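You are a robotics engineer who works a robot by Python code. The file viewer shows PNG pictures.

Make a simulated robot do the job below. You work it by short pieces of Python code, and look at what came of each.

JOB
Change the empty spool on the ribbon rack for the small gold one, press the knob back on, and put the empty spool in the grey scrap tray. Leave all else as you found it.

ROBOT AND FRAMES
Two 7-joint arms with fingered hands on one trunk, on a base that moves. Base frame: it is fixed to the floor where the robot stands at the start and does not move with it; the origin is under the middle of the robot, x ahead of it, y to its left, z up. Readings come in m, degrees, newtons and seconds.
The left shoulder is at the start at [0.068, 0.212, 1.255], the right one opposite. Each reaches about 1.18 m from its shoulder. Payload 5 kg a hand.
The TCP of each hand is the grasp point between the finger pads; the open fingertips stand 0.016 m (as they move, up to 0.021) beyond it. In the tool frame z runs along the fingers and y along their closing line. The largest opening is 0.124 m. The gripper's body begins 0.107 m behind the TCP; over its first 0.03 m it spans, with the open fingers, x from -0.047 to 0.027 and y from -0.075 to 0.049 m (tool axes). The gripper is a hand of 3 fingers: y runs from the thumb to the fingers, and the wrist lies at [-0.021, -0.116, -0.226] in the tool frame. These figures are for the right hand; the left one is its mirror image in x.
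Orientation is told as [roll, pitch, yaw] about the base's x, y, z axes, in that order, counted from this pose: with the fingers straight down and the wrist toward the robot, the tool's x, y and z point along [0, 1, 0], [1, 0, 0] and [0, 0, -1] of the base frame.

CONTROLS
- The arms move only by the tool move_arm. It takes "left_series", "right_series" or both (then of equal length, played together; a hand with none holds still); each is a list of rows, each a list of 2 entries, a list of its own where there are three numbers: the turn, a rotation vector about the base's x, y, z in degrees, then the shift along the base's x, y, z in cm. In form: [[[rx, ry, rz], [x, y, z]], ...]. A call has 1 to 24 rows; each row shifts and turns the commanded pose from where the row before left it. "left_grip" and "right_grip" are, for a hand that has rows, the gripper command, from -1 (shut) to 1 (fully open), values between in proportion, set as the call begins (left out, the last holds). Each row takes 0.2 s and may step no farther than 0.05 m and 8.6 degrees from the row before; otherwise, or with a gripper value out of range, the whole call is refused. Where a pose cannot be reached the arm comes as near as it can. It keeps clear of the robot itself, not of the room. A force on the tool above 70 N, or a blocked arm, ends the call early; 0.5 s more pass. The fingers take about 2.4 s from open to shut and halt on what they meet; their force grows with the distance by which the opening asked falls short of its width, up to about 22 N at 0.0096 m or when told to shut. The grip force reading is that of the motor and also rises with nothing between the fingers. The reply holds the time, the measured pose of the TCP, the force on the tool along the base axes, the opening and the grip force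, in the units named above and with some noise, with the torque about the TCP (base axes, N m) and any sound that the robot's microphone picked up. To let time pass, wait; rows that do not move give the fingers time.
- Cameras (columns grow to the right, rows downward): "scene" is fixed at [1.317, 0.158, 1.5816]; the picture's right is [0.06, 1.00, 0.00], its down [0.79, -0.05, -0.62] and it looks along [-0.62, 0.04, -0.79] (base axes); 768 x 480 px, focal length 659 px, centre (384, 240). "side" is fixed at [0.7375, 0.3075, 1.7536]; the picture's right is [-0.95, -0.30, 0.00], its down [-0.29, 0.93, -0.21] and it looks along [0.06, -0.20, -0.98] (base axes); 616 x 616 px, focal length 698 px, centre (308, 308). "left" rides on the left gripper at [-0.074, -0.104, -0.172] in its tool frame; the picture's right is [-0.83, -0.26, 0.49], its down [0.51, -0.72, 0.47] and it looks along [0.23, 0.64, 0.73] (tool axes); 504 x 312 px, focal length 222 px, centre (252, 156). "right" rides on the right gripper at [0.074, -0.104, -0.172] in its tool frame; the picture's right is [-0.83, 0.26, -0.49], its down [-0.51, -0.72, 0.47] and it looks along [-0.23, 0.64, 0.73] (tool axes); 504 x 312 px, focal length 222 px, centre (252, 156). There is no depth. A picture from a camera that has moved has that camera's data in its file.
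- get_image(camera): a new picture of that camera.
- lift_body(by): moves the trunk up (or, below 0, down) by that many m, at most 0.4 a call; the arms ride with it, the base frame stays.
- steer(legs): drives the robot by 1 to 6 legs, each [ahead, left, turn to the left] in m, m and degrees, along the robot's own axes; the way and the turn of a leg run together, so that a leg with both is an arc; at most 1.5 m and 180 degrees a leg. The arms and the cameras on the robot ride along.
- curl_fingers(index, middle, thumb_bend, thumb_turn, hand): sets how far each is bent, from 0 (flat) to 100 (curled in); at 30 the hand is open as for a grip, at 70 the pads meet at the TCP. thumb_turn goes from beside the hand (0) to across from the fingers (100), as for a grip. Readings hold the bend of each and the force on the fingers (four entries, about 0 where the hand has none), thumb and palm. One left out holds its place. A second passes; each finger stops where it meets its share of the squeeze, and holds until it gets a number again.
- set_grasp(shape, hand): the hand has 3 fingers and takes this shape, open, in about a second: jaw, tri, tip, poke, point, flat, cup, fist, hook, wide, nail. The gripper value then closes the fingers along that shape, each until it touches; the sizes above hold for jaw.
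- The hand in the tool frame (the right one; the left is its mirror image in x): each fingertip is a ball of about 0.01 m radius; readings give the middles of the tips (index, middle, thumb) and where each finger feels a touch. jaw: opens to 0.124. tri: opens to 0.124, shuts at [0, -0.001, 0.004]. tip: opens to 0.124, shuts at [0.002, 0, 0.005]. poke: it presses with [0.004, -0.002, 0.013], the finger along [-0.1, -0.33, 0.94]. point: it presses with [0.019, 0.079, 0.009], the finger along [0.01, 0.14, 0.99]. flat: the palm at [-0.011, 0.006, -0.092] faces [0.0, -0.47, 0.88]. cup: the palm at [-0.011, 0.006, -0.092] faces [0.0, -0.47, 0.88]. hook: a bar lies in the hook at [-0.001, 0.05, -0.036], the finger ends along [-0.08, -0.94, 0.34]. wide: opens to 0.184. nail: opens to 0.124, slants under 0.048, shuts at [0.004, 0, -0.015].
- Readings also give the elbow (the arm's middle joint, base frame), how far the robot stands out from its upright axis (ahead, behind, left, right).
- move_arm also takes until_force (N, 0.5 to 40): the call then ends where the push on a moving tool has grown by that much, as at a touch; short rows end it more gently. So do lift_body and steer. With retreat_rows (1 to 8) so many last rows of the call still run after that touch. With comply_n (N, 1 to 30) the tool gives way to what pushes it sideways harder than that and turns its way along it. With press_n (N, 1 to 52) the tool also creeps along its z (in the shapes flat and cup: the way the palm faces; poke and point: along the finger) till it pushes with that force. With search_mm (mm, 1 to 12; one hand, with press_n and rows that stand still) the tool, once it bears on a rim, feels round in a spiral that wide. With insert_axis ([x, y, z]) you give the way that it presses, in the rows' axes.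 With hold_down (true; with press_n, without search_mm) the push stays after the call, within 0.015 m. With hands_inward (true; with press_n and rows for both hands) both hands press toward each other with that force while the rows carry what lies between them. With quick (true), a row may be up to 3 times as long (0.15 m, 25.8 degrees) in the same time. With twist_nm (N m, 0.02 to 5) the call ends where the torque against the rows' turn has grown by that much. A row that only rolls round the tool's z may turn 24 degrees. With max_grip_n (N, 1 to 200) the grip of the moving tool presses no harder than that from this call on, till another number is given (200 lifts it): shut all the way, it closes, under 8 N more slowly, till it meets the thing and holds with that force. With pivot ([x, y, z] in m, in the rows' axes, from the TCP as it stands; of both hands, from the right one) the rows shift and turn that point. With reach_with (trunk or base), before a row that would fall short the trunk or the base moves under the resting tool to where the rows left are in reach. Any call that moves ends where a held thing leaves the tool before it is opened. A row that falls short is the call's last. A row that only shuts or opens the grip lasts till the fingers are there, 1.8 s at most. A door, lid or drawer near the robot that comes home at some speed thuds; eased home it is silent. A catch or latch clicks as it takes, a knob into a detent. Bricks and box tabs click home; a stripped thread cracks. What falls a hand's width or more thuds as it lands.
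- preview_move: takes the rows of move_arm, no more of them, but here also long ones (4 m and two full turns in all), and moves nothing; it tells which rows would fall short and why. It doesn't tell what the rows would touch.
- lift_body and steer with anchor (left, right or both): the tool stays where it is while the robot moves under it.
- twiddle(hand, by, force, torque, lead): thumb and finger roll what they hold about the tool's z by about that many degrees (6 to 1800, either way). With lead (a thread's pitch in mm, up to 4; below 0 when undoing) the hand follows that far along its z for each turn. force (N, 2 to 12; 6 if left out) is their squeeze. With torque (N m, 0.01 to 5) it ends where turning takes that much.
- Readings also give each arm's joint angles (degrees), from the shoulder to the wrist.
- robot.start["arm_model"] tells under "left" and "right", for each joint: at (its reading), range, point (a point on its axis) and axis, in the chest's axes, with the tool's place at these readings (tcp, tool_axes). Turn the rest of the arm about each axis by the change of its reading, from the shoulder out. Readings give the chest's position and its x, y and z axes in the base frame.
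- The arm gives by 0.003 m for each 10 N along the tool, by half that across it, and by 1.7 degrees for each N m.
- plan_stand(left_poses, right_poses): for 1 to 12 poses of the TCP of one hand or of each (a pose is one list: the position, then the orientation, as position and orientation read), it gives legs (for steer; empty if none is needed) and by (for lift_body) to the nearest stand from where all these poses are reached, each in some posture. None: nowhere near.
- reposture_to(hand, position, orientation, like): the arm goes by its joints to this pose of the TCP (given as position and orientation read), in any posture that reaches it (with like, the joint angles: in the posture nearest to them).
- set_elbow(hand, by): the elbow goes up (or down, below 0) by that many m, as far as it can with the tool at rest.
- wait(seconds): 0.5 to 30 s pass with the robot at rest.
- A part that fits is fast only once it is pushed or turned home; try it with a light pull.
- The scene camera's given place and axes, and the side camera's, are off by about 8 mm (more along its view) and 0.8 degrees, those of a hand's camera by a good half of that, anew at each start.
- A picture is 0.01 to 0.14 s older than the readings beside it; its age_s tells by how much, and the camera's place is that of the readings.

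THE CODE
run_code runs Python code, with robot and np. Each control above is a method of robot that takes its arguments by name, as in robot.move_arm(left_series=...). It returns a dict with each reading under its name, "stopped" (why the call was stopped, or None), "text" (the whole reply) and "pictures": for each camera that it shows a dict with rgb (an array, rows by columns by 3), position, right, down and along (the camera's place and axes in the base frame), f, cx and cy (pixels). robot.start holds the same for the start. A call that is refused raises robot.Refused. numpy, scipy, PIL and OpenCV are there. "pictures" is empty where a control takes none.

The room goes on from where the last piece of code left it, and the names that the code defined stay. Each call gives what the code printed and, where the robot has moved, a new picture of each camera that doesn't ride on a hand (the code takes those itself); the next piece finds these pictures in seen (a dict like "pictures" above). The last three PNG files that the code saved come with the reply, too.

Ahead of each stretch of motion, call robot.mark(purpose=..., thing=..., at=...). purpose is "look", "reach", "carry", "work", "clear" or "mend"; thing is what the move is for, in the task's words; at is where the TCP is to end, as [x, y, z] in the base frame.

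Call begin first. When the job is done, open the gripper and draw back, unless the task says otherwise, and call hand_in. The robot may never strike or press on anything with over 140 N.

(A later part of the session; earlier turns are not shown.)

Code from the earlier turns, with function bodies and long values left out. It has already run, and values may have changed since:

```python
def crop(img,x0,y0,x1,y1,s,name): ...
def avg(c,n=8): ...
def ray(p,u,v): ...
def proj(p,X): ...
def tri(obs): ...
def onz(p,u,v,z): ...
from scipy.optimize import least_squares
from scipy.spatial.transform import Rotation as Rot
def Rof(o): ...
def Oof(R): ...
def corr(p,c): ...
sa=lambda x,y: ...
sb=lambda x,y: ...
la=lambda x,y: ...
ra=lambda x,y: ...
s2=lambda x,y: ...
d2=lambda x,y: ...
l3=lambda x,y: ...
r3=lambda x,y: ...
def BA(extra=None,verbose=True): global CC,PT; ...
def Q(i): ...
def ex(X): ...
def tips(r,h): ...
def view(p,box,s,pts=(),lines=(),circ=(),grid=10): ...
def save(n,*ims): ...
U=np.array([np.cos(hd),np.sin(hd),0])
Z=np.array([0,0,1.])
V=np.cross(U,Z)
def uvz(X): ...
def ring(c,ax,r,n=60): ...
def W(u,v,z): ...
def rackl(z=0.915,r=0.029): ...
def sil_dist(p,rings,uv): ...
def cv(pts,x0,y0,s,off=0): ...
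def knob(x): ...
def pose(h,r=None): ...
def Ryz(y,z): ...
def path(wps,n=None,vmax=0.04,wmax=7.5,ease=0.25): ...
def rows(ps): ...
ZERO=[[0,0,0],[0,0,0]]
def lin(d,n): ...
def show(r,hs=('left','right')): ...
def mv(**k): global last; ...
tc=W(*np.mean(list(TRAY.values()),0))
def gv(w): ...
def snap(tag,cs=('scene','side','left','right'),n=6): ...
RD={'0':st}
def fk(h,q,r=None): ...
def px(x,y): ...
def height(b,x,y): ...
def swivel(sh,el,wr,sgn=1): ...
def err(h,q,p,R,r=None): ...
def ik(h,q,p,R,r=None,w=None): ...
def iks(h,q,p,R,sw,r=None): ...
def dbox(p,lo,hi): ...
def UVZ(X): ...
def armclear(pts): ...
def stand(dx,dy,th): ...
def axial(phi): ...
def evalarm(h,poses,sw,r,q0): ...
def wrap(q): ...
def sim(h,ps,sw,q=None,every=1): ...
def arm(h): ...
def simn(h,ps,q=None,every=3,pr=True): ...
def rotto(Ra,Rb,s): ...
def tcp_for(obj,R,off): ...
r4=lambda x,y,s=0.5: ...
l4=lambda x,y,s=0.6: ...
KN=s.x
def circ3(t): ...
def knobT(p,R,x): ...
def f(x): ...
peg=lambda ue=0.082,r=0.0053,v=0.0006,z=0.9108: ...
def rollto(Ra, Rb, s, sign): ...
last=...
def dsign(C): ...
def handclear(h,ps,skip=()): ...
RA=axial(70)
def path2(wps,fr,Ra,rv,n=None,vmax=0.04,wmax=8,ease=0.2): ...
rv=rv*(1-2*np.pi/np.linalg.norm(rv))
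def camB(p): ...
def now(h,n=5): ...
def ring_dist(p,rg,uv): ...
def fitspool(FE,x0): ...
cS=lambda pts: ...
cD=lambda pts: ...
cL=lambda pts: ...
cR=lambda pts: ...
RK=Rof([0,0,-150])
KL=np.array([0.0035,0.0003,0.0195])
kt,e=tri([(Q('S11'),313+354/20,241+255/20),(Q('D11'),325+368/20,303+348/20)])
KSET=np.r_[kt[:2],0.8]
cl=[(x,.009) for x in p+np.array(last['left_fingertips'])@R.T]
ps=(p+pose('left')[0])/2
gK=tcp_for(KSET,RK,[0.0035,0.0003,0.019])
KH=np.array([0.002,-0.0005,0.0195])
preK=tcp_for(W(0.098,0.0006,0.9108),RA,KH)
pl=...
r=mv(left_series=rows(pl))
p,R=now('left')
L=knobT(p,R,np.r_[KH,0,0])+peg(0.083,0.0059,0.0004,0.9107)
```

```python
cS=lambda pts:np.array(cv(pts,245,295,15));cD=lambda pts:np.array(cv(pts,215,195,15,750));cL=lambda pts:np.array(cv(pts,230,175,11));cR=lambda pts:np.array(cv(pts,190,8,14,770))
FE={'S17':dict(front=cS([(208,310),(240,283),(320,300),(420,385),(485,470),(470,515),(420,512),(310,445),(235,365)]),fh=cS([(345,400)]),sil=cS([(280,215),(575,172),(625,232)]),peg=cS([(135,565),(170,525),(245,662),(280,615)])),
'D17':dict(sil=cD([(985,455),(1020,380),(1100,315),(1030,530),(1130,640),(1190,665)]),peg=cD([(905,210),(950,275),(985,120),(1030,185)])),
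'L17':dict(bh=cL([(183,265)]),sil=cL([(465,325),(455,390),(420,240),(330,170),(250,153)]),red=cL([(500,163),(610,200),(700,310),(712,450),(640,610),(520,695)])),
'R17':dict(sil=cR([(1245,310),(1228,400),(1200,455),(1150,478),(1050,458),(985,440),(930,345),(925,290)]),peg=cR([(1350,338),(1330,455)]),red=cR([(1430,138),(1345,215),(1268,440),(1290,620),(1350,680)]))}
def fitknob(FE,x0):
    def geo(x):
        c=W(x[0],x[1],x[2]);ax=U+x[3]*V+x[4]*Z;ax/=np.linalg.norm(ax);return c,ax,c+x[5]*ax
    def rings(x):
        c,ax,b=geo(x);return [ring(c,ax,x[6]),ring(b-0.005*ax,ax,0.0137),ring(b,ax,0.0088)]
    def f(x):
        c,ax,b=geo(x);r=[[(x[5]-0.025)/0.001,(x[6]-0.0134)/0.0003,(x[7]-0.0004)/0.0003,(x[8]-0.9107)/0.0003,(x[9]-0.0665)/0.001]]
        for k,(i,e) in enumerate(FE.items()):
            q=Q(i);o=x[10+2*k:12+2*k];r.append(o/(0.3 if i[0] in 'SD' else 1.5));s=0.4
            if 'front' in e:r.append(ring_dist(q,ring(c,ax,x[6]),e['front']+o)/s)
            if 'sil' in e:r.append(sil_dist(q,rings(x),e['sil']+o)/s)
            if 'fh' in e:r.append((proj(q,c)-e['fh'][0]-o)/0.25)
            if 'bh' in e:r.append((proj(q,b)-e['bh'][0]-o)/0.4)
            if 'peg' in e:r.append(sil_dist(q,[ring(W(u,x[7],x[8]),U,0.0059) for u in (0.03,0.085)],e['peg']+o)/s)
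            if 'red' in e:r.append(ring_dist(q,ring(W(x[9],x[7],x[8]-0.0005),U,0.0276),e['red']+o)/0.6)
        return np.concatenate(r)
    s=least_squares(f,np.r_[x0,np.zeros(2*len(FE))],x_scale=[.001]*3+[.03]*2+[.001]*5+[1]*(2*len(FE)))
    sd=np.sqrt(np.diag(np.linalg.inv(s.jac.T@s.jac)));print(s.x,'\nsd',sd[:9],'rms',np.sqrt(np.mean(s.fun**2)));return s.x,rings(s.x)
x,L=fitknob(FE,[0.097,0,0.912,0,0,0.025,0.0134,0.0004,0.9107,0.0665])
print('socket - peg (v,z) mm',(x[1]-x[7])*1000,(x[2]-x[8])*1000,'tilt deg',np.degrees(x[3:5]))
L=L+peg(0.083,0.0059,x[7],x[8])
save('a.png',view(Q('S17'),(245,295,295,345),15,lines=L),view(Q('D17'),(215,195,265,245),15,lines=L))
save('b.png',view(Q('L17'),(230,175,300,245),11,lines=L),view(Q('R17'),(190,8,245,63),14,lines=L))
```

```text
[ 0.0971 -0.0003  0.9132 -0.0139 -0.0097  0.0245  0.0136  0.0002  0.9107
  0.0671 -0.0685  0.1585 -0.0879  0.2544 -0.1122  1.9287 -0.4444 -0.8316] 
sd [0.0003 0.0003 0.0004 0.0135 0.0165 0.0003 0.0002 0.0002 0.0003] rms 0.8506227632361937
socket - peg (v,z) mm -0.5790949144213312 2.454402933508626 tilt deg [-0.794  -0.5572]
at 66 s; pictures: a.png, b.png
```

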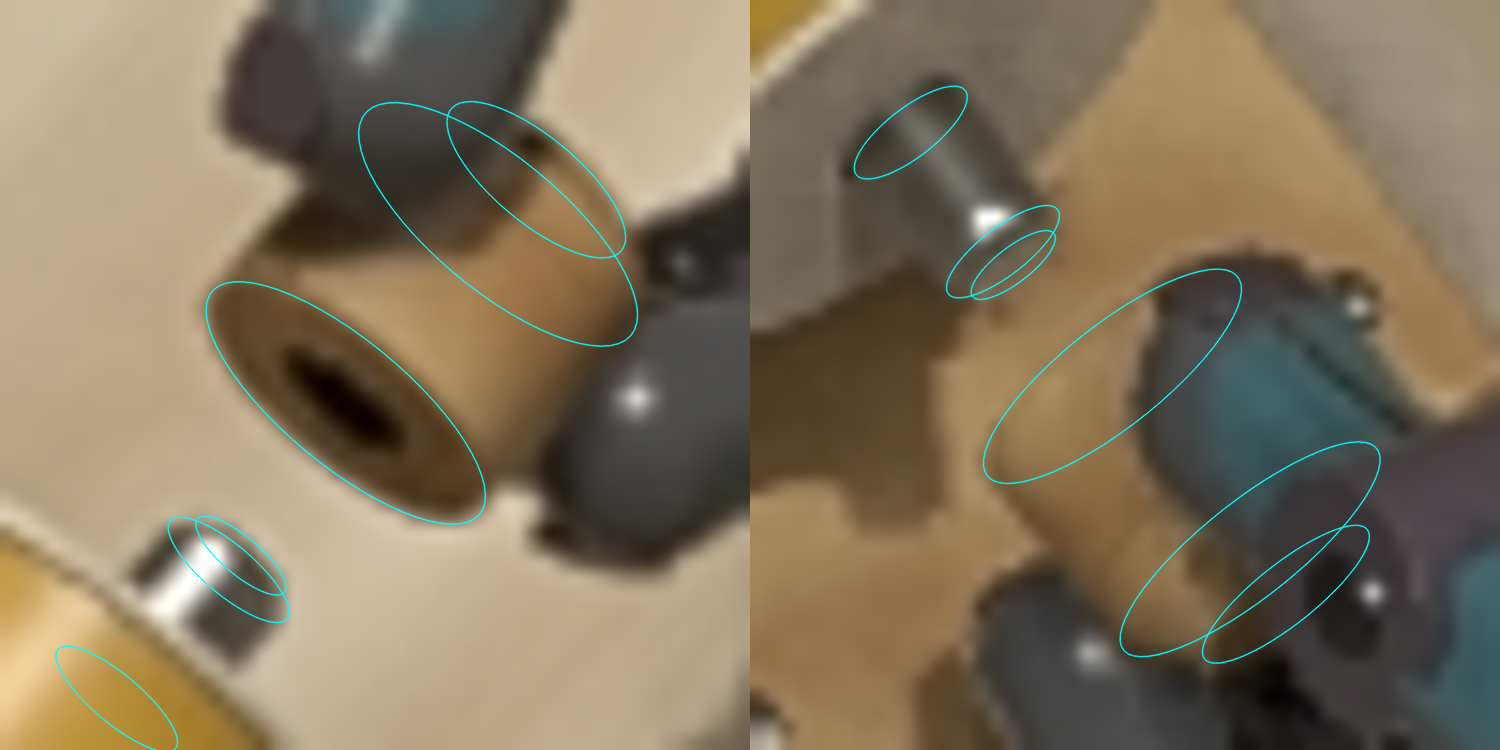

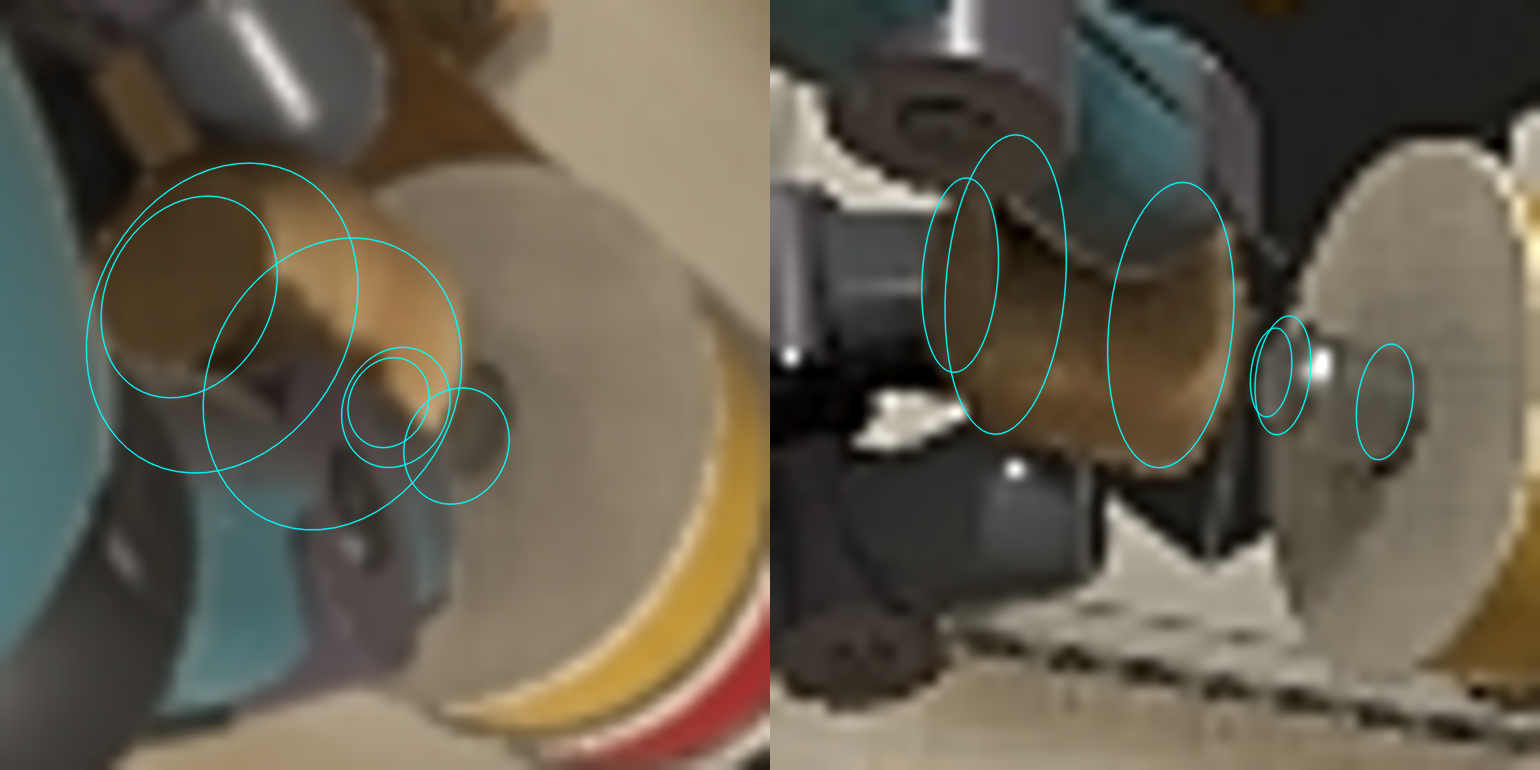

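```python
d0=-0.009*U+0.0008*V-0.0021*Z
robot.mark(purpose='work',thing='knob',at=(p+d0-0.019*U).tolist())
r=mv(left_series=lin(d0,3)+lin(-0.021*U,7),until_force=6);show(r,['left'])
snap('18',n=5)
F=np.array(last['left_wrist_force']);print('force u,v,z',F@U,F@V,F[2])
L=knob(KN)
save('a.png',view(Q('S18'),(235,300,295,360),13,lines=L),view(Q('R18'),(200,8,260,68),13))
```

```text
t 68.4 stopped None
left uvz [0.088  0.0037 0.91  ] {'position': [0.9163, 0.0464, 0.91], 'orientation': [-89.3, 69.8, 54.9], 'wrist_force': [-4.1, 2.4, 0.9], 'moment': [0.04, 0.02, -0.03], 'opening': 0.0187, 'grasp_force': 22.5, 'shape': 'jaw', 'bend': [66.0, 67.0, 62.0, 100.0], 'finger forces': [10.7, 6.5, 0.1, 0.0, 16.7, 0.1], 'fingertips': [[-0.0086, 0.0172, 0.0043], [0.0164, 0.0147, 0.0057], [0.0009, -0.0214, 0.0033]], 'touch': [[-0.0061, 0.0109, 0.0044], [0.0122, 0.0085, 0.0054], [0.0006, -0.015, 0.0031]], 'joint angles': [113.4, 33.9, -117.1, 93.8, 16.8, -34.7, -114.2], 'elbow': [0.4812, 0.4547, 1.2236]}
{"left joints allow a turn about the tool's z of": [140.0, -310.0], 'trunk travel left (down, up)': [-0.449, 0.114], 'robot x, y, heading': [-0.0004, 0.001, -0.1], 'chest position': [0.0484, 0.0001, 1.2651], 'heard': 'snap', 'stops so far': 2}
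force u,v,z 4.727795242090218 -0.4668534554537402 0.9
at 68 s; pictures: scene, side, a.png
```

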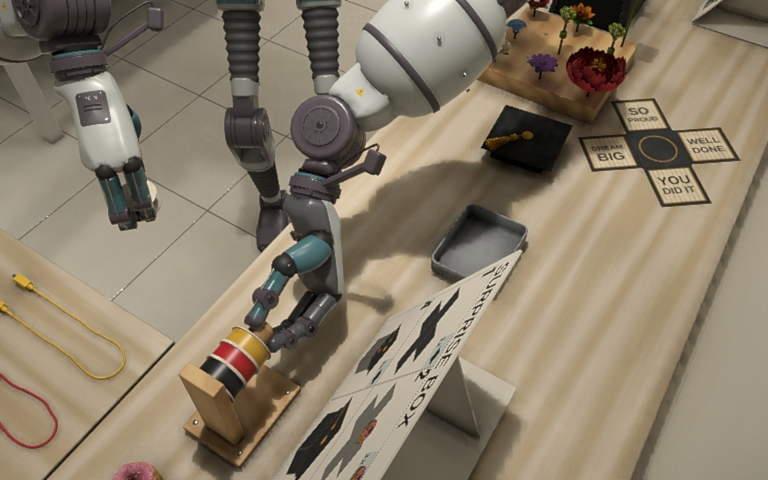

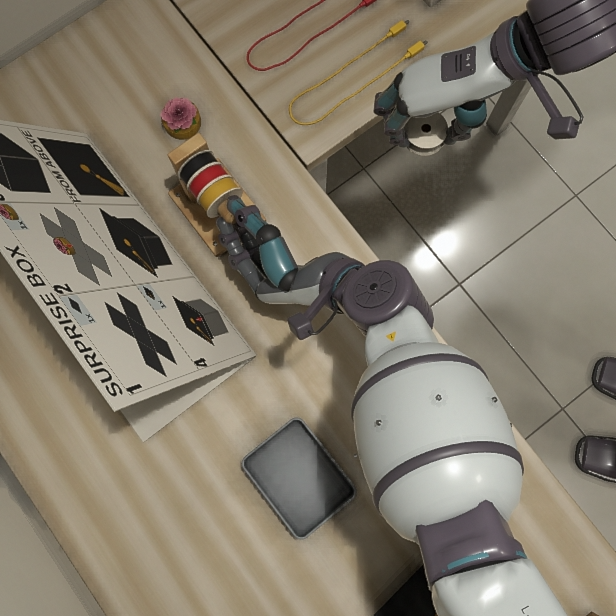

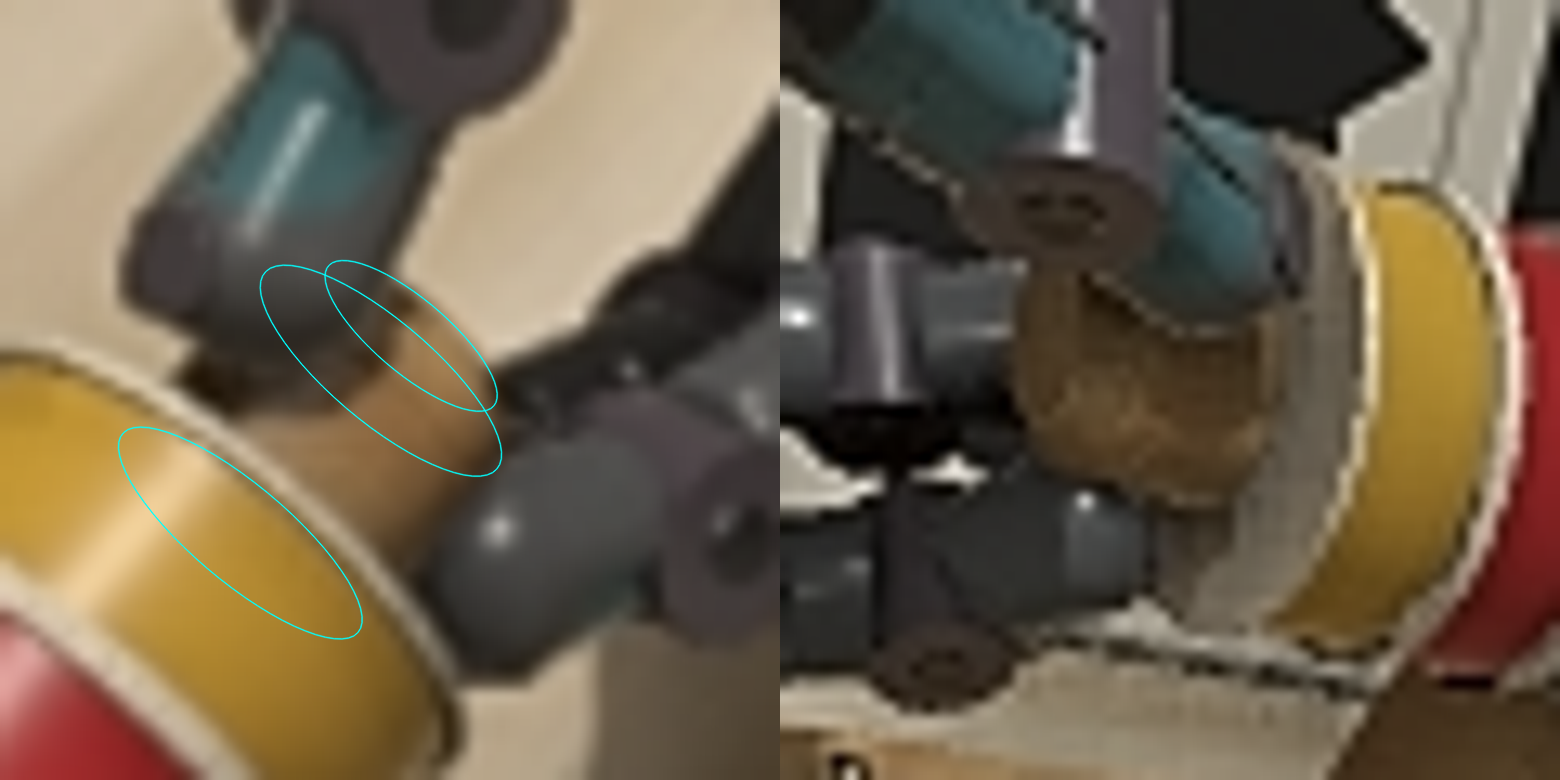

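```python
robot.mark(purpose='work',thing='knob',at=(pose('left')[0]+0.002*U).tolist())
r=mv(left_series=lin(0.0022*U,2)+[ZERO]*3);show(r,['left'])
F=np.array(last['left_mean force']);print('force u,v,z',F@U,F@V,F[2])
snap('19',['scene','right'],n=5)
save('a.png',view(Q('S19'),(235,300,295,360),13,lines=knob(KN)),view(Q('R19'),(200,8,260,68),13))
```

```text
t 69.5 stopped None
left uvz [0.0885 0.0035 0.9101] {'position': [0.9158, 0.0465, 0.9101], 'orientation': [-89.2, 69.6, 54.8], 'wrist_force': [-0.6, -0.3, -0.3], 'mean force': [-0.85, 0.1, -0.5], 'moment': [0.03, 0.01, 0.0], 'opening': 0.0183, 'grasp_force': 16.0, 'shape': 'jaw', 'bend': [66.0, 67.0, 62.0, 100.0], 'finger forces': [9.2, 7.2, 0.0, 0.0, 12.9, 0.0], 'fingertips': [[-0.0084, 0.0169, 0.005], [0.0154, 0.0151, 0.0051], [-0.0008, -0.0217, 0.0029]], 'touch': [[-0.0056, 0.0108, 0.0046], [0.0116, 0.0094, 0.0038], [0.0, -0.0144, 0.0024]], 'joint angles': [113.4, 34.0, -117.1, 94.0, 16.6, -34.7, -114.2], 'elbow': [0.4797, 0.4545, 1.222]}
{"left joints allow a turn about the tool's z of": [140.0, -310.0], 'trunk travel left (down, up)': [-0.449, 0.114], 'robot x, y, heading': [-0.0003, 0.001, -0.1], 'chest position': [0.049, -0.0002, 1.265], 'stops so far': 2}
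force u,v,z 0.7465691690029448 -0.41849071183749387 -0.5
at 70 s; pictures: scene, side, a.png
```

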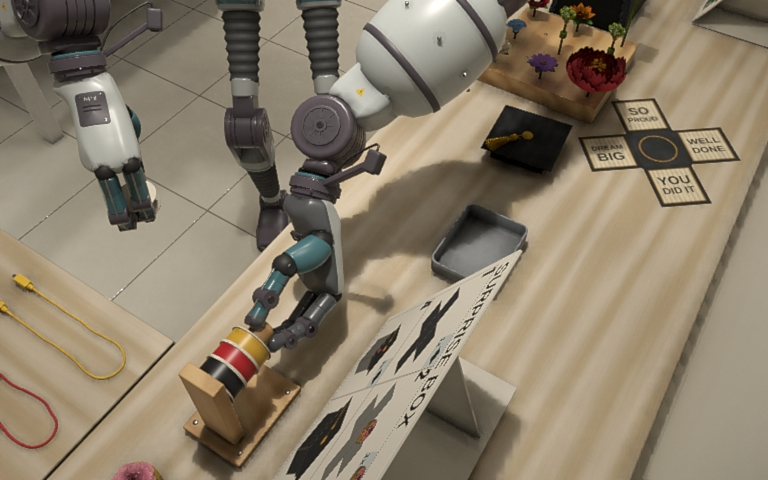

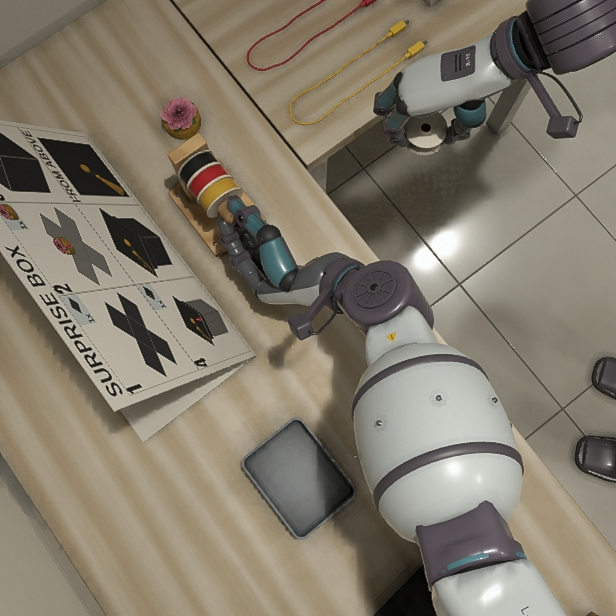

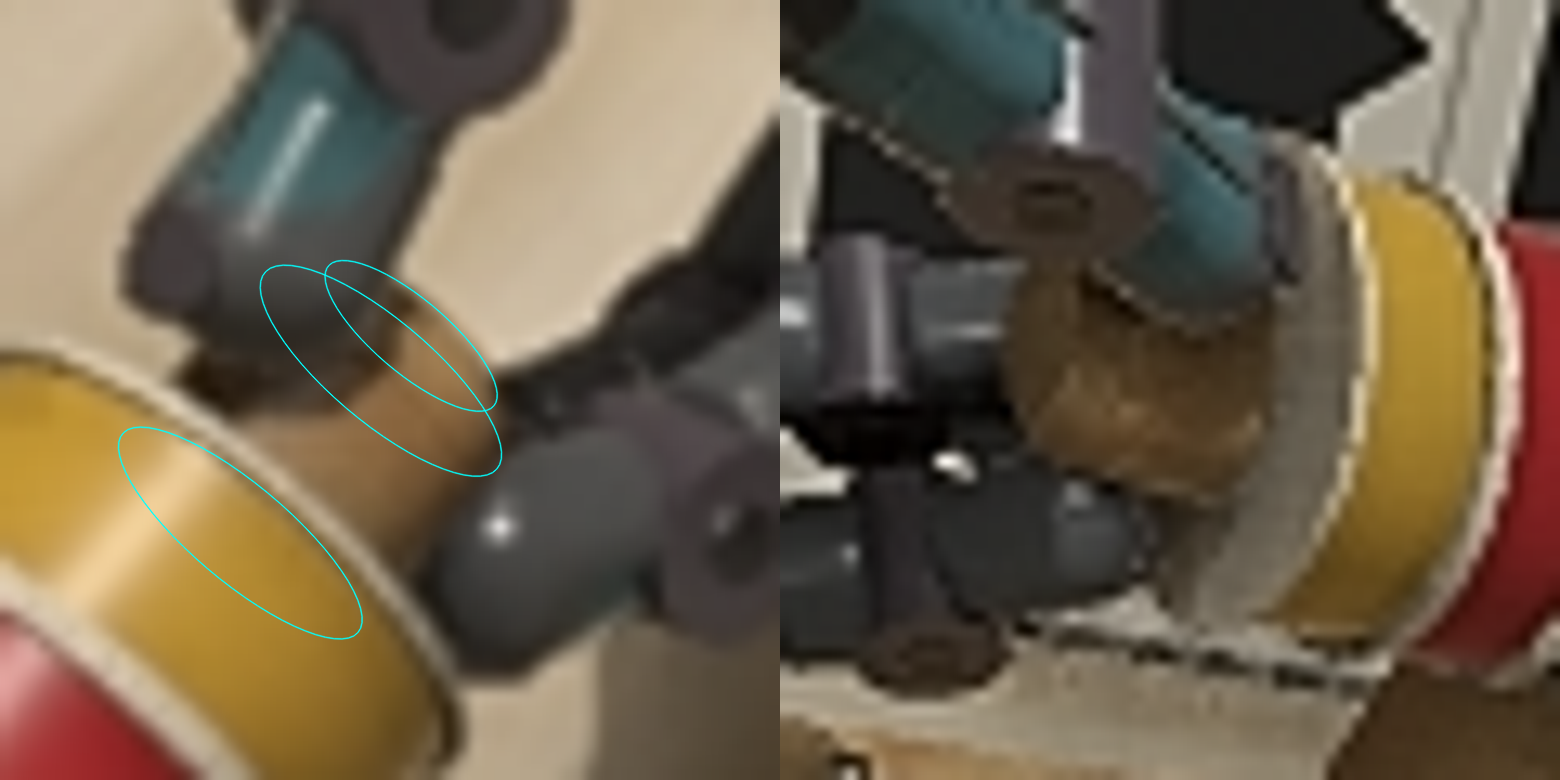

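```python
r=mv(left_series=lin(0.0017*U,1)+[ZERO]*3);show(r,['left'])
F=np.array(last['left_mean force']);print('force u,v,z',F@U,F@V,F[2])
snap('20',['scene'],n=5)
save('a.png',view(Q('S20'),(235,300,295,360),13,lines=knob(KN)))
```

```text
t 70.5 stopped None
left uvz [0.0879 0.0035 0.9093] {'position': [0.9163, 0.0462, 0.9093], 'orientation': [-89.2, 69.6, 54.8], 'wrist_force': [4.0, -2.1, 0.4], 'mean force': [2.36, -1.85, -0.4], 'moment': [0.04, 0.01, -0.02], 'opening': 0.0182, 'grasp_force': 22.1, 'shape': 'jaw', 'bend': [66.0, 67.0, 62.0, 100.0], 'finger forces': [13.4, 8.2, 0.1, 0.0, 17.5, 0.1], 'fingertips': [[-0.0086, 0.0168, 0.0038], [0.0162, 0.0145, 0.0061], [0.0, -0.0227, 0.0034]], 'touch': [[-0.0054, 0.0109, 0.0042], [0.0117, 0.0096, 0.005], [0.0005, -0.0136, 0.0025]], 'joint angles': [113.4, 34.1, -117.1, 94.1, 16.6, -34.8, -114.3], 'elbow': [0.48, 0.4537, 1.2207]}
{"left joints allow a turn about the tool's z of": [140.0, -310.0], 'trunk travel left (down, up)': [-0.449, 0.114], 'robot x, y, heading': [-0.0003, 0.001, -0.1], 'chest position': [0.0493, -0.0004, 1.265], 'stops so far': 2}
force u,v,z -2.9966496732508707 -0.11041166516926526 -0.4
at 71 s; pictures: scene, side, a.png
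```

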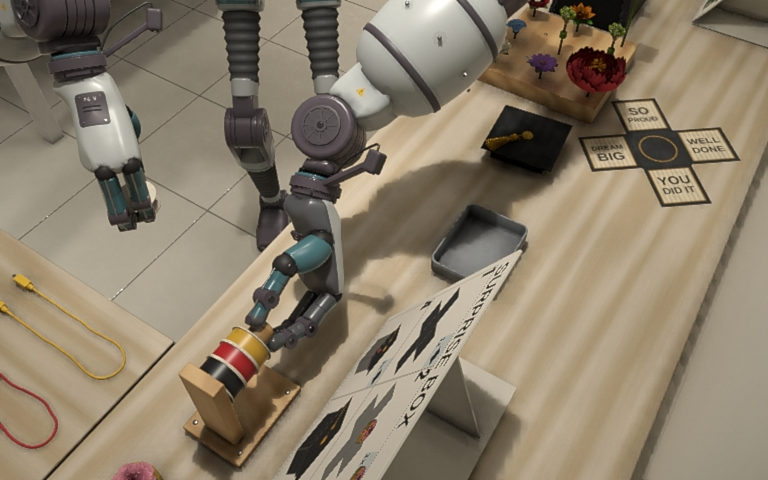

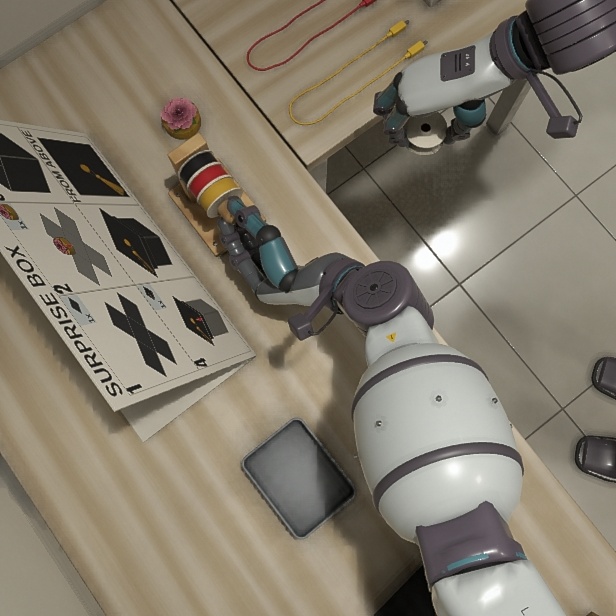

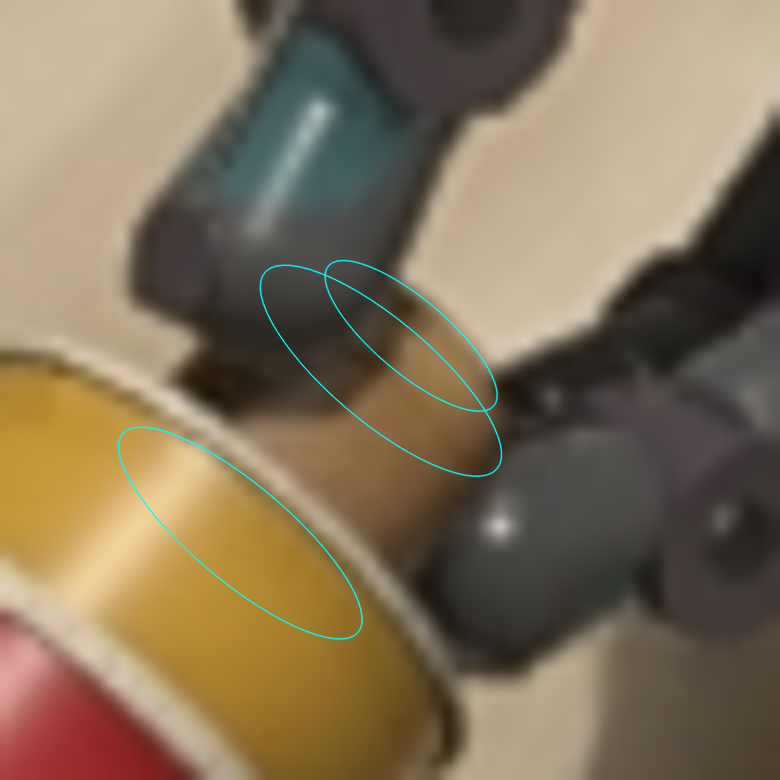

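```python
print('back edge',[np.round(uvz(onz(Q('S0'),x/2,y/2,0.8)),3) for x,y in [(1262,955),(1440,500),(1530,270)]])
p,R=now('left')
for PL in (W(0.47,0.33,1.12),W(0.42,0.33,1.2)):
    pl=path([(p,R),(p+0.05*U,R),(W(0.27,0.02,0.97),R),(W(0.38,0.17,1.07),R),(PL,R)],vmax=0.045)
    handclear('left',pl[3:]);qL=simn('left',pl,None,3)
pR,RRn=now('right')
for yk in (-36,-25,-10,10,54):
    print('tray',yk);RT=Rof([0,0,yk])
    simn('right',path([(pR,RRn),(W(0.30,-0.04,0.95),rotto(RRn,RT,0.6)),(tc+0.06*Z,RT),(tc,RT)]),None,50)
snap('21',['side','right','scene'],n=6)
cr=[(x,.009) for x in pR+np.array(last['right_fingertips'])@RRn.T]
save('a.png',view(Q('R21'),(205,135,320,270),6,circ=cr),view(Q('D21'),(365,70,500,170),6,circ=cr))
save('b.png',view(Q('S21'),(85,150,175,240),8,circ=cr),view(Q('L4'),(365,195,504,312),6))
```

```text
back edge [array([0.206, 0.436, 0.8  ]), array([0.603, 0.432, 0.8  ]), array([0.897, 0.43 , 0.8  ])]
{'sign': (0.054, 0), 'table': (0.028, 0), 'tray': (0.072, 2), 'knob': (0.029, 1), 'rack': (0.06, 0), 'cap': (0.175, 5)}
0 [ 113.   34. -117.   94.   17.  -35. -114.] m30 j3 sw110 el [0.678 0.076 1.221] wr [ 0.31 -0.06  1.01] cam [0.26 0.04 1.03] tcp [0.087 0.003 0.908] 0.155 table
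3 [ 113.   39. -117.  100.   14.  -37. -113.] m30 j3 sw109 el [0.717 0.091 1.221] wr [ 0.36 -0.06  1.01] cam [0.3  0.04 1.03] tcp [0.132 0.003 0.908] 0.155 table
6 [ 117.   53. -119.  117.   12.  -40. -116.] m27 j4 sw108 el [0.829 0.116 1.248] wr [ 0.47 -0.06  1.05] cam [0.42 0.04 1.07] tcp [0.246 0.005 0.95 ] 0.131 black
9 [ 132.   66. -127.  120.   25.  -30. -130.] m20 j3 sw108 el [0.945 0.111 1.297] wr [0.55 0.03 1.12] cam [0.49 0.12 1.15] tcp [0.321 0.089 1.021] 0.109 black
12 [ 156.   74. -146.  115.   55.  -19. -161.] m1 j3 sw108 el [1.033 0.085 1.328] wr [0.62 0.13 1.18] cam [0.56 0.22 1.2 ] tcp [0.392 0.188 1.078] 0.133 black
15 [ 170.   78. -158.  104.  103.  -19. -212.] m-40 j7 sw106 el [1.072 0.069 1.327] wr [0.68 0.23 1.21] cam [0.62 0.32 1.24] tcp [0.45  0.291 1.112] 0.129 black
18 [ 168.   80. -153.   98.  113.  -24. -225.] m-53 j7 sw103 el [1.079 0.067 1.312] wr [0.69 0.27 1.22] cam [0.64 0.36 1.24] tcp [0.47 0.33 1.12] 0.117 black
  worst (np.float64(0.10896229017370157), 'black') joint margin -53 rows 18
{'sign': (0.054, 0), 'table': (0.028, 0), 'tray': (0.073, 2), 'knob': (0.029, 1), 'rack': (0.058, 0), 'cap': (0.17, 6)}
0 [ 113.   34. -117.   94.   17.  -35. -114.] m30 j3 sw110 el [0.678 0.076 1.221] wr [ 0.31 -0.06  1.01] cam [0.26 0.04 1.03] tcp [0.087 0.003 0.908] 0.155 table
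3 [ 113.   39. -117.  100.   14.  -37. -113.] m30 j3 sw109 el [0.714 0.09  1.221] wr [ 0.35 -0.06  1.01] cam [0.3  0.04 1.03] tcp [0.129 0.003 0.908] 0.155 table
6 [ 117.   52. -119.  116.   12.  -40. -115.] m28 j3 sw108 el [0.821 0.115 1.245] wr [ 0.46 -0.06  1.05] cam [0.41 0.04 1.07] tcp [0.239 0.004 0.946] 0.136 black
9 [ 130.   65. -126.  120.   23.  -31. -128.] m21 j3 sw108 el [0.937 0.112 1.291] wr [0.54 0.02 1.11] cam [0.49 0.12 1.13] tcp [0.316 0.083 1.011] 0.106 black
12 [ 153.   74. -144.  116.   51.  -20. -157.] m3 j3 sw108 el [1.025 0.087 1.327] wr [0.61 0.12 1.18] cam [0.56 0.21 1.2 ] tcp [0.384 0.176 1.075] 0.132 black
15 [ 171.   73. -156.  105.   99.  -20. -203.] m-31 j7 sw108 el [1.047 0.072 1.362] wr [0.64 0.21 1.25] cam [0.59 0.31 1.28] tcp [0.416 0.273 1.153] 0.156 black
18 [ 167.   73. -148.   96.  114.  -26. -219.] m-47 j7 sw105 el [1.04  0.075 1.36 ] wr [0.64 0.27 1.3 ] cam [0.59 0.36 1.32] tcp [0.42  0.327 1.197] 0.154 black
19 [ 167.   73. -148.   96.  115.  -27. -220.] m-48 j7 sw105 el [1.039 0.076 1.36 ] wr [0.64 0.27 1.3 ] cam [0.59 0.36 1.32] tcp [0.42 0.33 1.2 ] 0.155 black
  worst (np.float64(0.10618108563156825), 'black') joint margin -48 rows 19
tray -36
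0 [ 71.  42. -48. 116.  38. -83.  43.] m28 j4 sw59 el [ 0.219 -0.782  1.011] wr [ 0.21 -0.36  1.15] cam [ 0.27 -0.29  1.09] tcp [ 0.149 -0.26   0.92 ] 0.159 tab2
19 [  81.  -21.  -66.   55.    4. -103.   95.] m2 j2 sw43 el [ 0.45  -0.324  1.02 ] wr [0.52 0.11 1.05] cam [0.5  0.21 1.  ] tcp [0.4   0.134 0.824] 0.144 cap
  worst (np.float64(0.14400698273132906), 'cap') joint margin 1 rows 19
tray -25
0 [ 71.  42. -48. 116.  38. -83.  43.] m28 j4 sw59 el [ 0.219 -0.782  1.011] wr [ 0.21 -0.36  1.15] cam [ 0.27 -0.29  1.09] tcp [ 0.149 -0.26   0.92 ] 0.159 tab2
19 [ 80. -18. -67.  61.   6. -99.  87.] m5 j2 sw45 el [ 0.427 -0.342  1.01 ] wr [0.51 0.09 1.05] cam [0.52 0.19 1.  ] tcp [0.4   0.134 0.824] 0.142 table
  worst (np.float64(0.1416647260180828), 'table') joint margin 5 rows 19
tray -10
0 [ 71.  42. -48. 116.  38. -83.  43.] m28 j4 sw59 el [ 0.219 -0.782  1.011] wr [ 0.21 -0.36  1.15] cam [ 0.27 -0.29  1.09] tcp [ 0.149 -0.26   0.92 ] 0.159 tab2
19 [ 80. -13. -69.  67.  10. -92.  76.] m10 j2 sw47 el [ 0.4   -0.366  1.   ] wr [0.49 0.06 1.05] cam [0.53 0.16 1.  ] tcp [0.4   0.134 0.824] 0.143 table
  worst (np.float64(0.14324038667452554), 'table') joint margin 10 rows 19
tray 10
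0 [ 71.  42. -48. 116.  38. -83.  43.] m28 j4 sw59 el [ 0.219 -0.782  1.011] wr [ 0.21 -0.36  1.15] cam [ 0.27 -0.29  1.09] tcp [ 0.149 -0.26   0.92 ] 0.159 tab2
19 [ 80.  -8. -69.  72.  16. -81.  60.] m15 j2 sw49 el [ 0.369 -0.393  0.994] wr [0.46 0.04 1.05] cam [0.53 0.11 1.  ] tcp [0.4   0.134 0.824] 0.145 table
  worst (np.float64(0.14468010420495728), 'table') joint margin 14 rows 19
tray 54
0 [ 71.  42. -48. 116.  38. -83.  43.] m28 j4 sw59 el [ 0.219 -0.782  1.011] wr [ 0.21 -0.36  1.15] cam [ 0.27 -0.29  1.09] tcp [ 0.149 -0.26   0.92 ] 0.159 tab2
19 [ 82.  -3. -67.  71.  43. -63.  11.] m20 j2 sw51 el [ 0.331 -0.42   1.003] wr [0.38 0.02 1.05] cam [0.47 0.03 1.  ] tcp [0.4   0.134 0.824] 0.157 table
  worst (np.float64(0.15350232209091053), 'tab2') joint margin 20 rows 19
at 71 s; pictures: a.png, b.png
```

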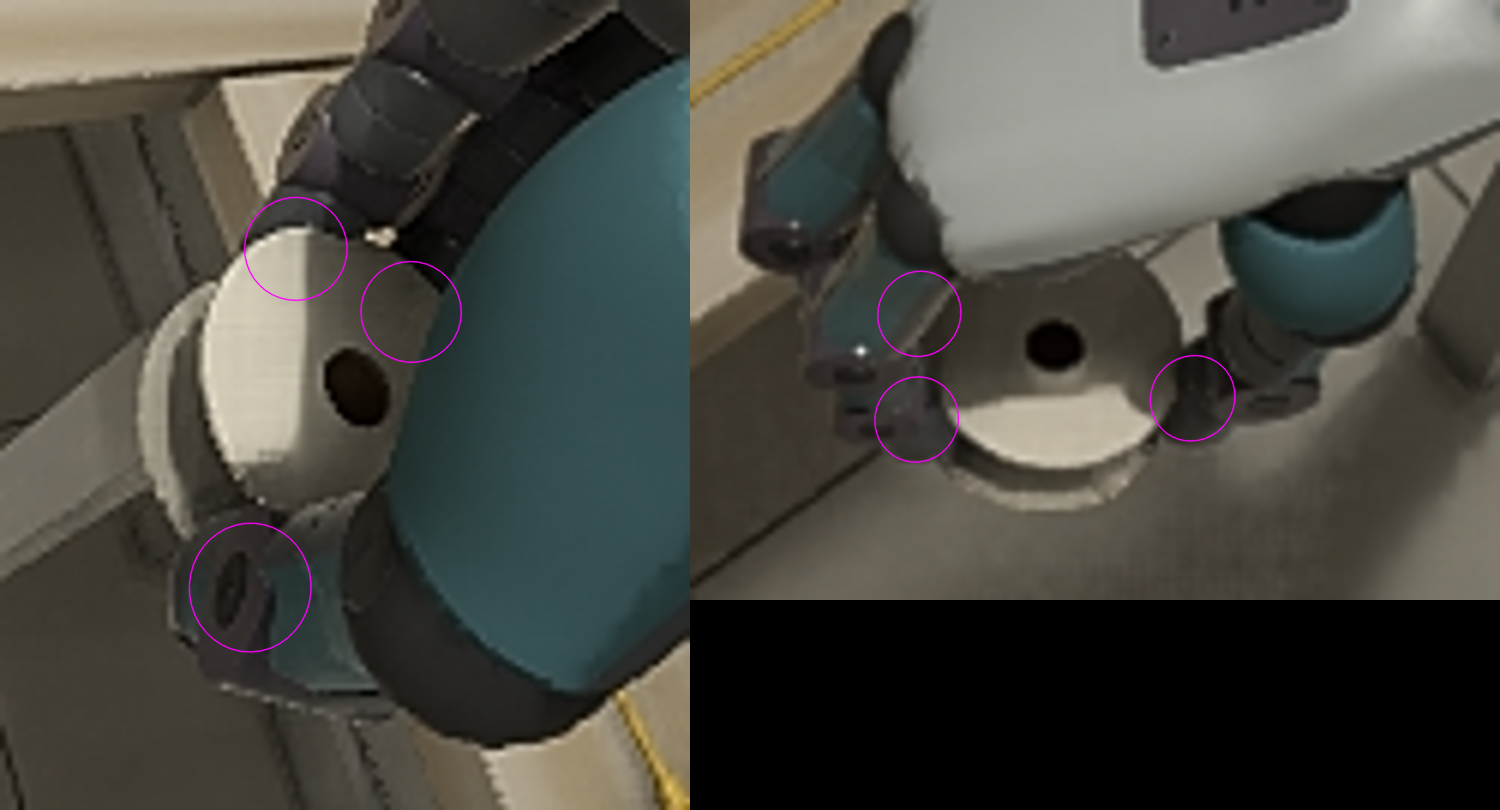

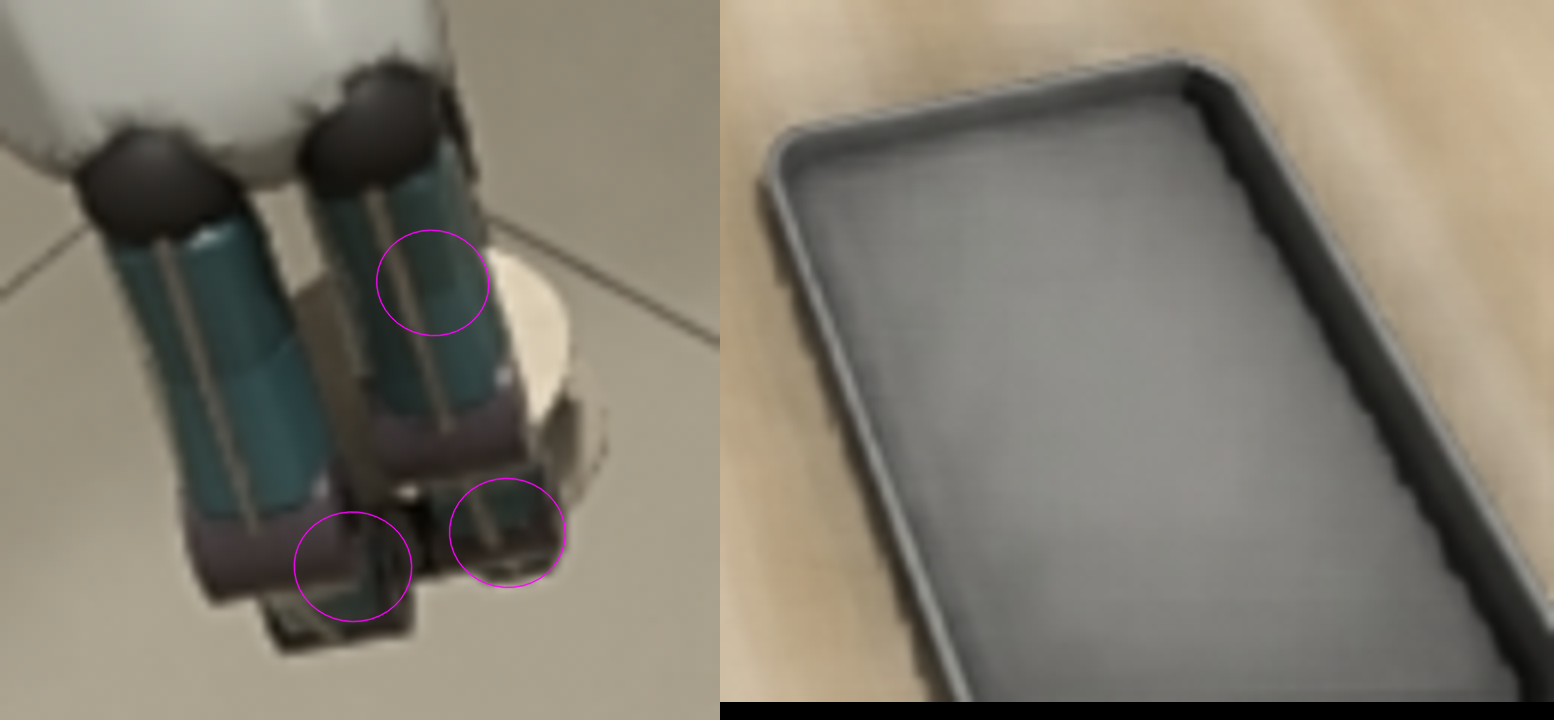

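```python
p9,R9=pose('right',RD['9'])
for n,(a,b) in dict(thumbDIP=((290,153),(1257,251)),midDIP=((590,502),(940,470)),midPIP=((745,425),(985,635)),idxPIP=((653,386),(1100,592))).items():
    X,e=tri([(Q('S9'),190+a[0]/6,280+a[1]/6),(Q('D9'),170+(b[0]-780)/6,150+b[1]/6)]);print(n,R9.T@(X-p9),e)
# tray rim height and inner walls
X,e=tri([(Q('D0'),230+397/6,405+80/6),(Q('S0'),420+(917-840)/6,190+408/6),('x',0,0)][:2]);print('rim',uvz(X),e)
X,e=tri([(Q('D0'),230+397/6,405+80/6),(Q('L4'),365+(1205-720)/6,195+66/6)]);print('rim',uvz(X),e)
for n,pts in dict(front=[(470,165),(690,445)],left=[(700,575),(480,765)],back=[(340,720),(120,425)],right=[(140,295),(340,125)]).items():
    print(n,[np.round(uvz(onz(Q('D0'),230+x/6,405+y/6,0.823))[:2],4) for x,y in pts])
# empty spool in the right hand
q21=Q('R21');top=np.array(cv([(300,228),(240,255),(203,360),(220,440),(265,497),(370,243)],205,135,6));bot=np.array(cv([(180,305),(140,400),(160,490)],205,135,6))
d21=Q('D21');topD=np.array(cv([(1150,270),(1182,345),(1150,440),(1060,470),(965,440)],365,70,6,690));botD=np.array(cv([(960,480),(1050,511),(1130,485)],365,70,6,690))
def f(x):
    c=pR+RRn@x[:3];ax=RRn@np.array([x[3],x[4],1]);ax/=np.linalg.norm(ax);t=c-0.0215*ax
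    return np.r_[ring_dist(q21,ring(t,ax,0.0276),top),ring_dist(q21,ring(c,ax,0.0276),bot),proj(q21,t)-[205+357/6,135+388/6],ring_dist(d21,ring(t,ax,0.0276),topD),ring_dist(d21,ring(c,ax,0.0276),botD),proj(d21,t)-[365+365/6,70+346/6]]
s=least_squares(f,[-0.002,0,0.014,0,0],x_scale=[.001]*3+[.03]*2);EH=s.x;print('empty in tool',EH,np.round(s.fun,1))
rvb=-rv
PL=W(0.47,0.32,1.15)
rvb=Rot.from_matrix(Rof([0,0,-30])@R.T).as_rotvec()
if rvb@(R@[0,0.6,0.8])>0: rvb=rvb*(1-2*np.pi/np.linalg.norm(rvb))
pl=path2([p,p+0.05*U,W(0.24,0.0,0.96),W(0.34,0.1,1.04),W(0.42,0.24,1.11),PL],[0,0,0.25,0.55,0.85,1],R,rvb,n=24,ease=0.12)
print(np.degrees(np.linalg.norm(rvb)));handclear('left',pl[3:]);qL=simn('left',pl,None,3)
```

```text
thumbDIP [-0.0116 -0.0412 -0.0222] [array([-0.1, -0. ]), array([-0.,  0.])]
midDIP [-0.0259  0.0437 -0.0071] [array([-0.3, -0.1]), array([-0.1,  0.2])]
midPIP [-0.0264  0.0588 -0.0398] [array([0.3, 0.1]), array([ 0.1, -0.3])]
idxPIP [ 0.0002  0.0454 -0.0425] [array([0.3, 0. ]), array([ 0.1, -0.3])]
rim [0.3362 0.0905 0.834 ] [array([ 0.1, -0.2]), array([0.2, 0. ])]
rim [0.3362 0.0905 0.8282] [array([0.2, 0. ]), array([-0.2, -0.1])]
front [array([0.3603, 0.089 ]), array([0.4369, 0.087 ])]
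left [array([0.4598, 0.102 ]), array([0.4624, 0.1636])]
back [array([0.4369, 0.182 ]), array([0.3587, 0.1833])]
right [array([0.339 , 0.1635]), array([0.336 , 0.1066])]
empty in tool [-0.0029 -0.0026  0.0125 -0.0062 -0.0639] [ 0.1 -0.2 -0.2  0.4 -0.5 -0.2  0.5 -0.3 -0.5  0.1 -0.5 -0.1 -0.5  1.
  0.1  0.5 -0.2 -0.1  0.3 -0.   0.6]
198.27780377695254
{'sign': (0.059, 0), 'table': (0.03, 0), 'tray': (0.091, 0), 'knob': (0.023, 0), 'rack': (0.084, 0), 'cap': (0.196, 0)}
0 [ 113.   34. -117.   94.   17.  -35. -114.] m30 j3 sw110 el [0.678 0.076 1.221] wr [ 0.31 -0.06  1.01] cam [0.26 0.04 1.03] tcp [0.087 0.003 0.908] 0.155 table
3 [ 112.   42. -116.  105.   12.  -39. -111.] m31 j3 sw107 el [0.745 0.099 1.218] wr [ 0.39 -0.06  1.01] cam [0.34 0.03 1.03] tcp [0.164 0.001 0.911] 0.159 table
6 [ 108.   47. -106.  115.   18.  -53.  -91.] m29 j4 sw99 el [0.781 0.106 1.198] wr [ 0.42 -0.11  1.06] cam [ 0.41 -0.    1.04] tcp [ 0.219 -0.006  0.942] 0.145 black
9 [107.  50. -97. 120.  29. -62. -72.] m24 j4 sw93 el [0.807 0.11  1.198] wr [ 0.43 -0.11  1.12] cam [ 0.45 -0.02  1.06] tcp [0.261 0.015 0.977] 0.122 black
12 [108.  56. -88. 120.  44. -64. -56.] m24 j4 sw89 el [0.858 0.116 1.216] wr [ 0.45 -0.06  1.19] cam [ 0.5  -0.    1.11] tcp [0.314 0.067 1.019] 0.088 black
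15 [109.  62. -81. 114.  61. -65. -43.] m30 j4 sw86 el [0.905 0.116 1.233] wr [0.47 0.03 1.26] cam [0.52 0.03 1.16] tcp [0.359 0.13  1.057] 0.069 black
18 [110.  66. -76. 103.  77. -65. -34.] m41 j4 sw82 el [0.935 0.114 1.244] wr [0.5  0.14 1.32] cam [0.53 0.09 1.22] tcp [0.398 0.201 1.091] 0.063 black
21 [112.  68. -72.  88.  92. -68. -25.] m47 j6 sw78 el [0.952 0.111 1.252] wr [0.55 0.26 1.36] cam [0.55 0.18 1.29] tcp [0.443 0.277 1.129] 0.064 black
24 [112.  68. -70.  79.  98. -71. -20.] m44 j6 sw76 el [0.954 0.111 1.256] wr [0.59 0.33 1.38] cam [0.57 0.24 1.32] tcp [0.47 0.32 1.15] 0.068 black
  worst (np.float64(0.06283717929415203), 'black') joint margin 24 rows 24
at 71 s; pictures: none, as the robot has not moved
```

```python
robot.mark(purpose='clear',thing='knob',at=PL.tolist())
r=mv(left_series=lin(-0.0012*U,1)+[ZERO],left_grip=gv(0.05));print(r['stopped'],r['left_opening'],r['left_finger forces'],r.get('heard'))
p,R=now('left')
pl=path2([p,p+0.05*U,W(0.24,0.0,0.96),W(0.34,0.1,1.04),W(0.41,0.24,1.11),W(0.45,0.32,1.15)],[0,0,0.25,0.55,0.85,1],R,rvb,n=24,ease=0.12)
rw=rows(pl);pv=robot.preview_move(left_series=rw);print(pv['text'])
if pv['text'].startswith('every') and r['left_opening']>0.035:
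    r=mv(left_series=rw,quick=True);show(r,['left']);arm('left')
snap('22',['scene','side','right'],n=5)
L=knob(KN)
save('a.png',view(Q('S22'),(195,310,285,410),8,lines=L),view(Q('D22'),(165,140,255,235),8,lines=L))
pR,RRn=now('right')
RT=Rof([0,0,3.5]);RT=RT@Rot.from_rotvec([-0.04,0,0]).as_matrix().T if False else RT
pT=W(0.407,0.1327,0.818)
pr=path([(pR,RRn),(W(0.29,-0.06,0.935),rotto(RRn,RT,0.6)),(pT+0.06*Z-0.004*V,RT),(pT+0.035*Z,RT)],vmax=0.04)
print(len(pr),robot.preview_move(right_series=rows(pr)+lin(-0.04*Z,2))['text'])
```

```text
None 0.0247 [0.0, 0.1, 0.0, 0.0, 0.3, 0.0] None
every row is in reach
left fingertips at the last pose, as now bent (base frame): [[0.829, 0.493, 1.146], [0.841, 0.514, 1.146], [0.779, 0.532, 1.148]]
18 right hand would fall short: row 7, 8, 9, 10, 11, 12, 13, 14, 15, 16, 17, 18, 19 (row 7: the arm would meet the other arm; short by 0.004 m and 0.0 degrees; the last pose is in reach with the trunk moved by 0.05 m; with reach_with the robot looks for a place from which the rows are in reach)
right fingertips at the last pose, as now bent (base frame): [[0.759, 0.35, 0.808], [0.761, 0.325, 0.808], [0.701, 0.337, 0.81]]
at 72 s; pictures: scene, side, a.png
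```

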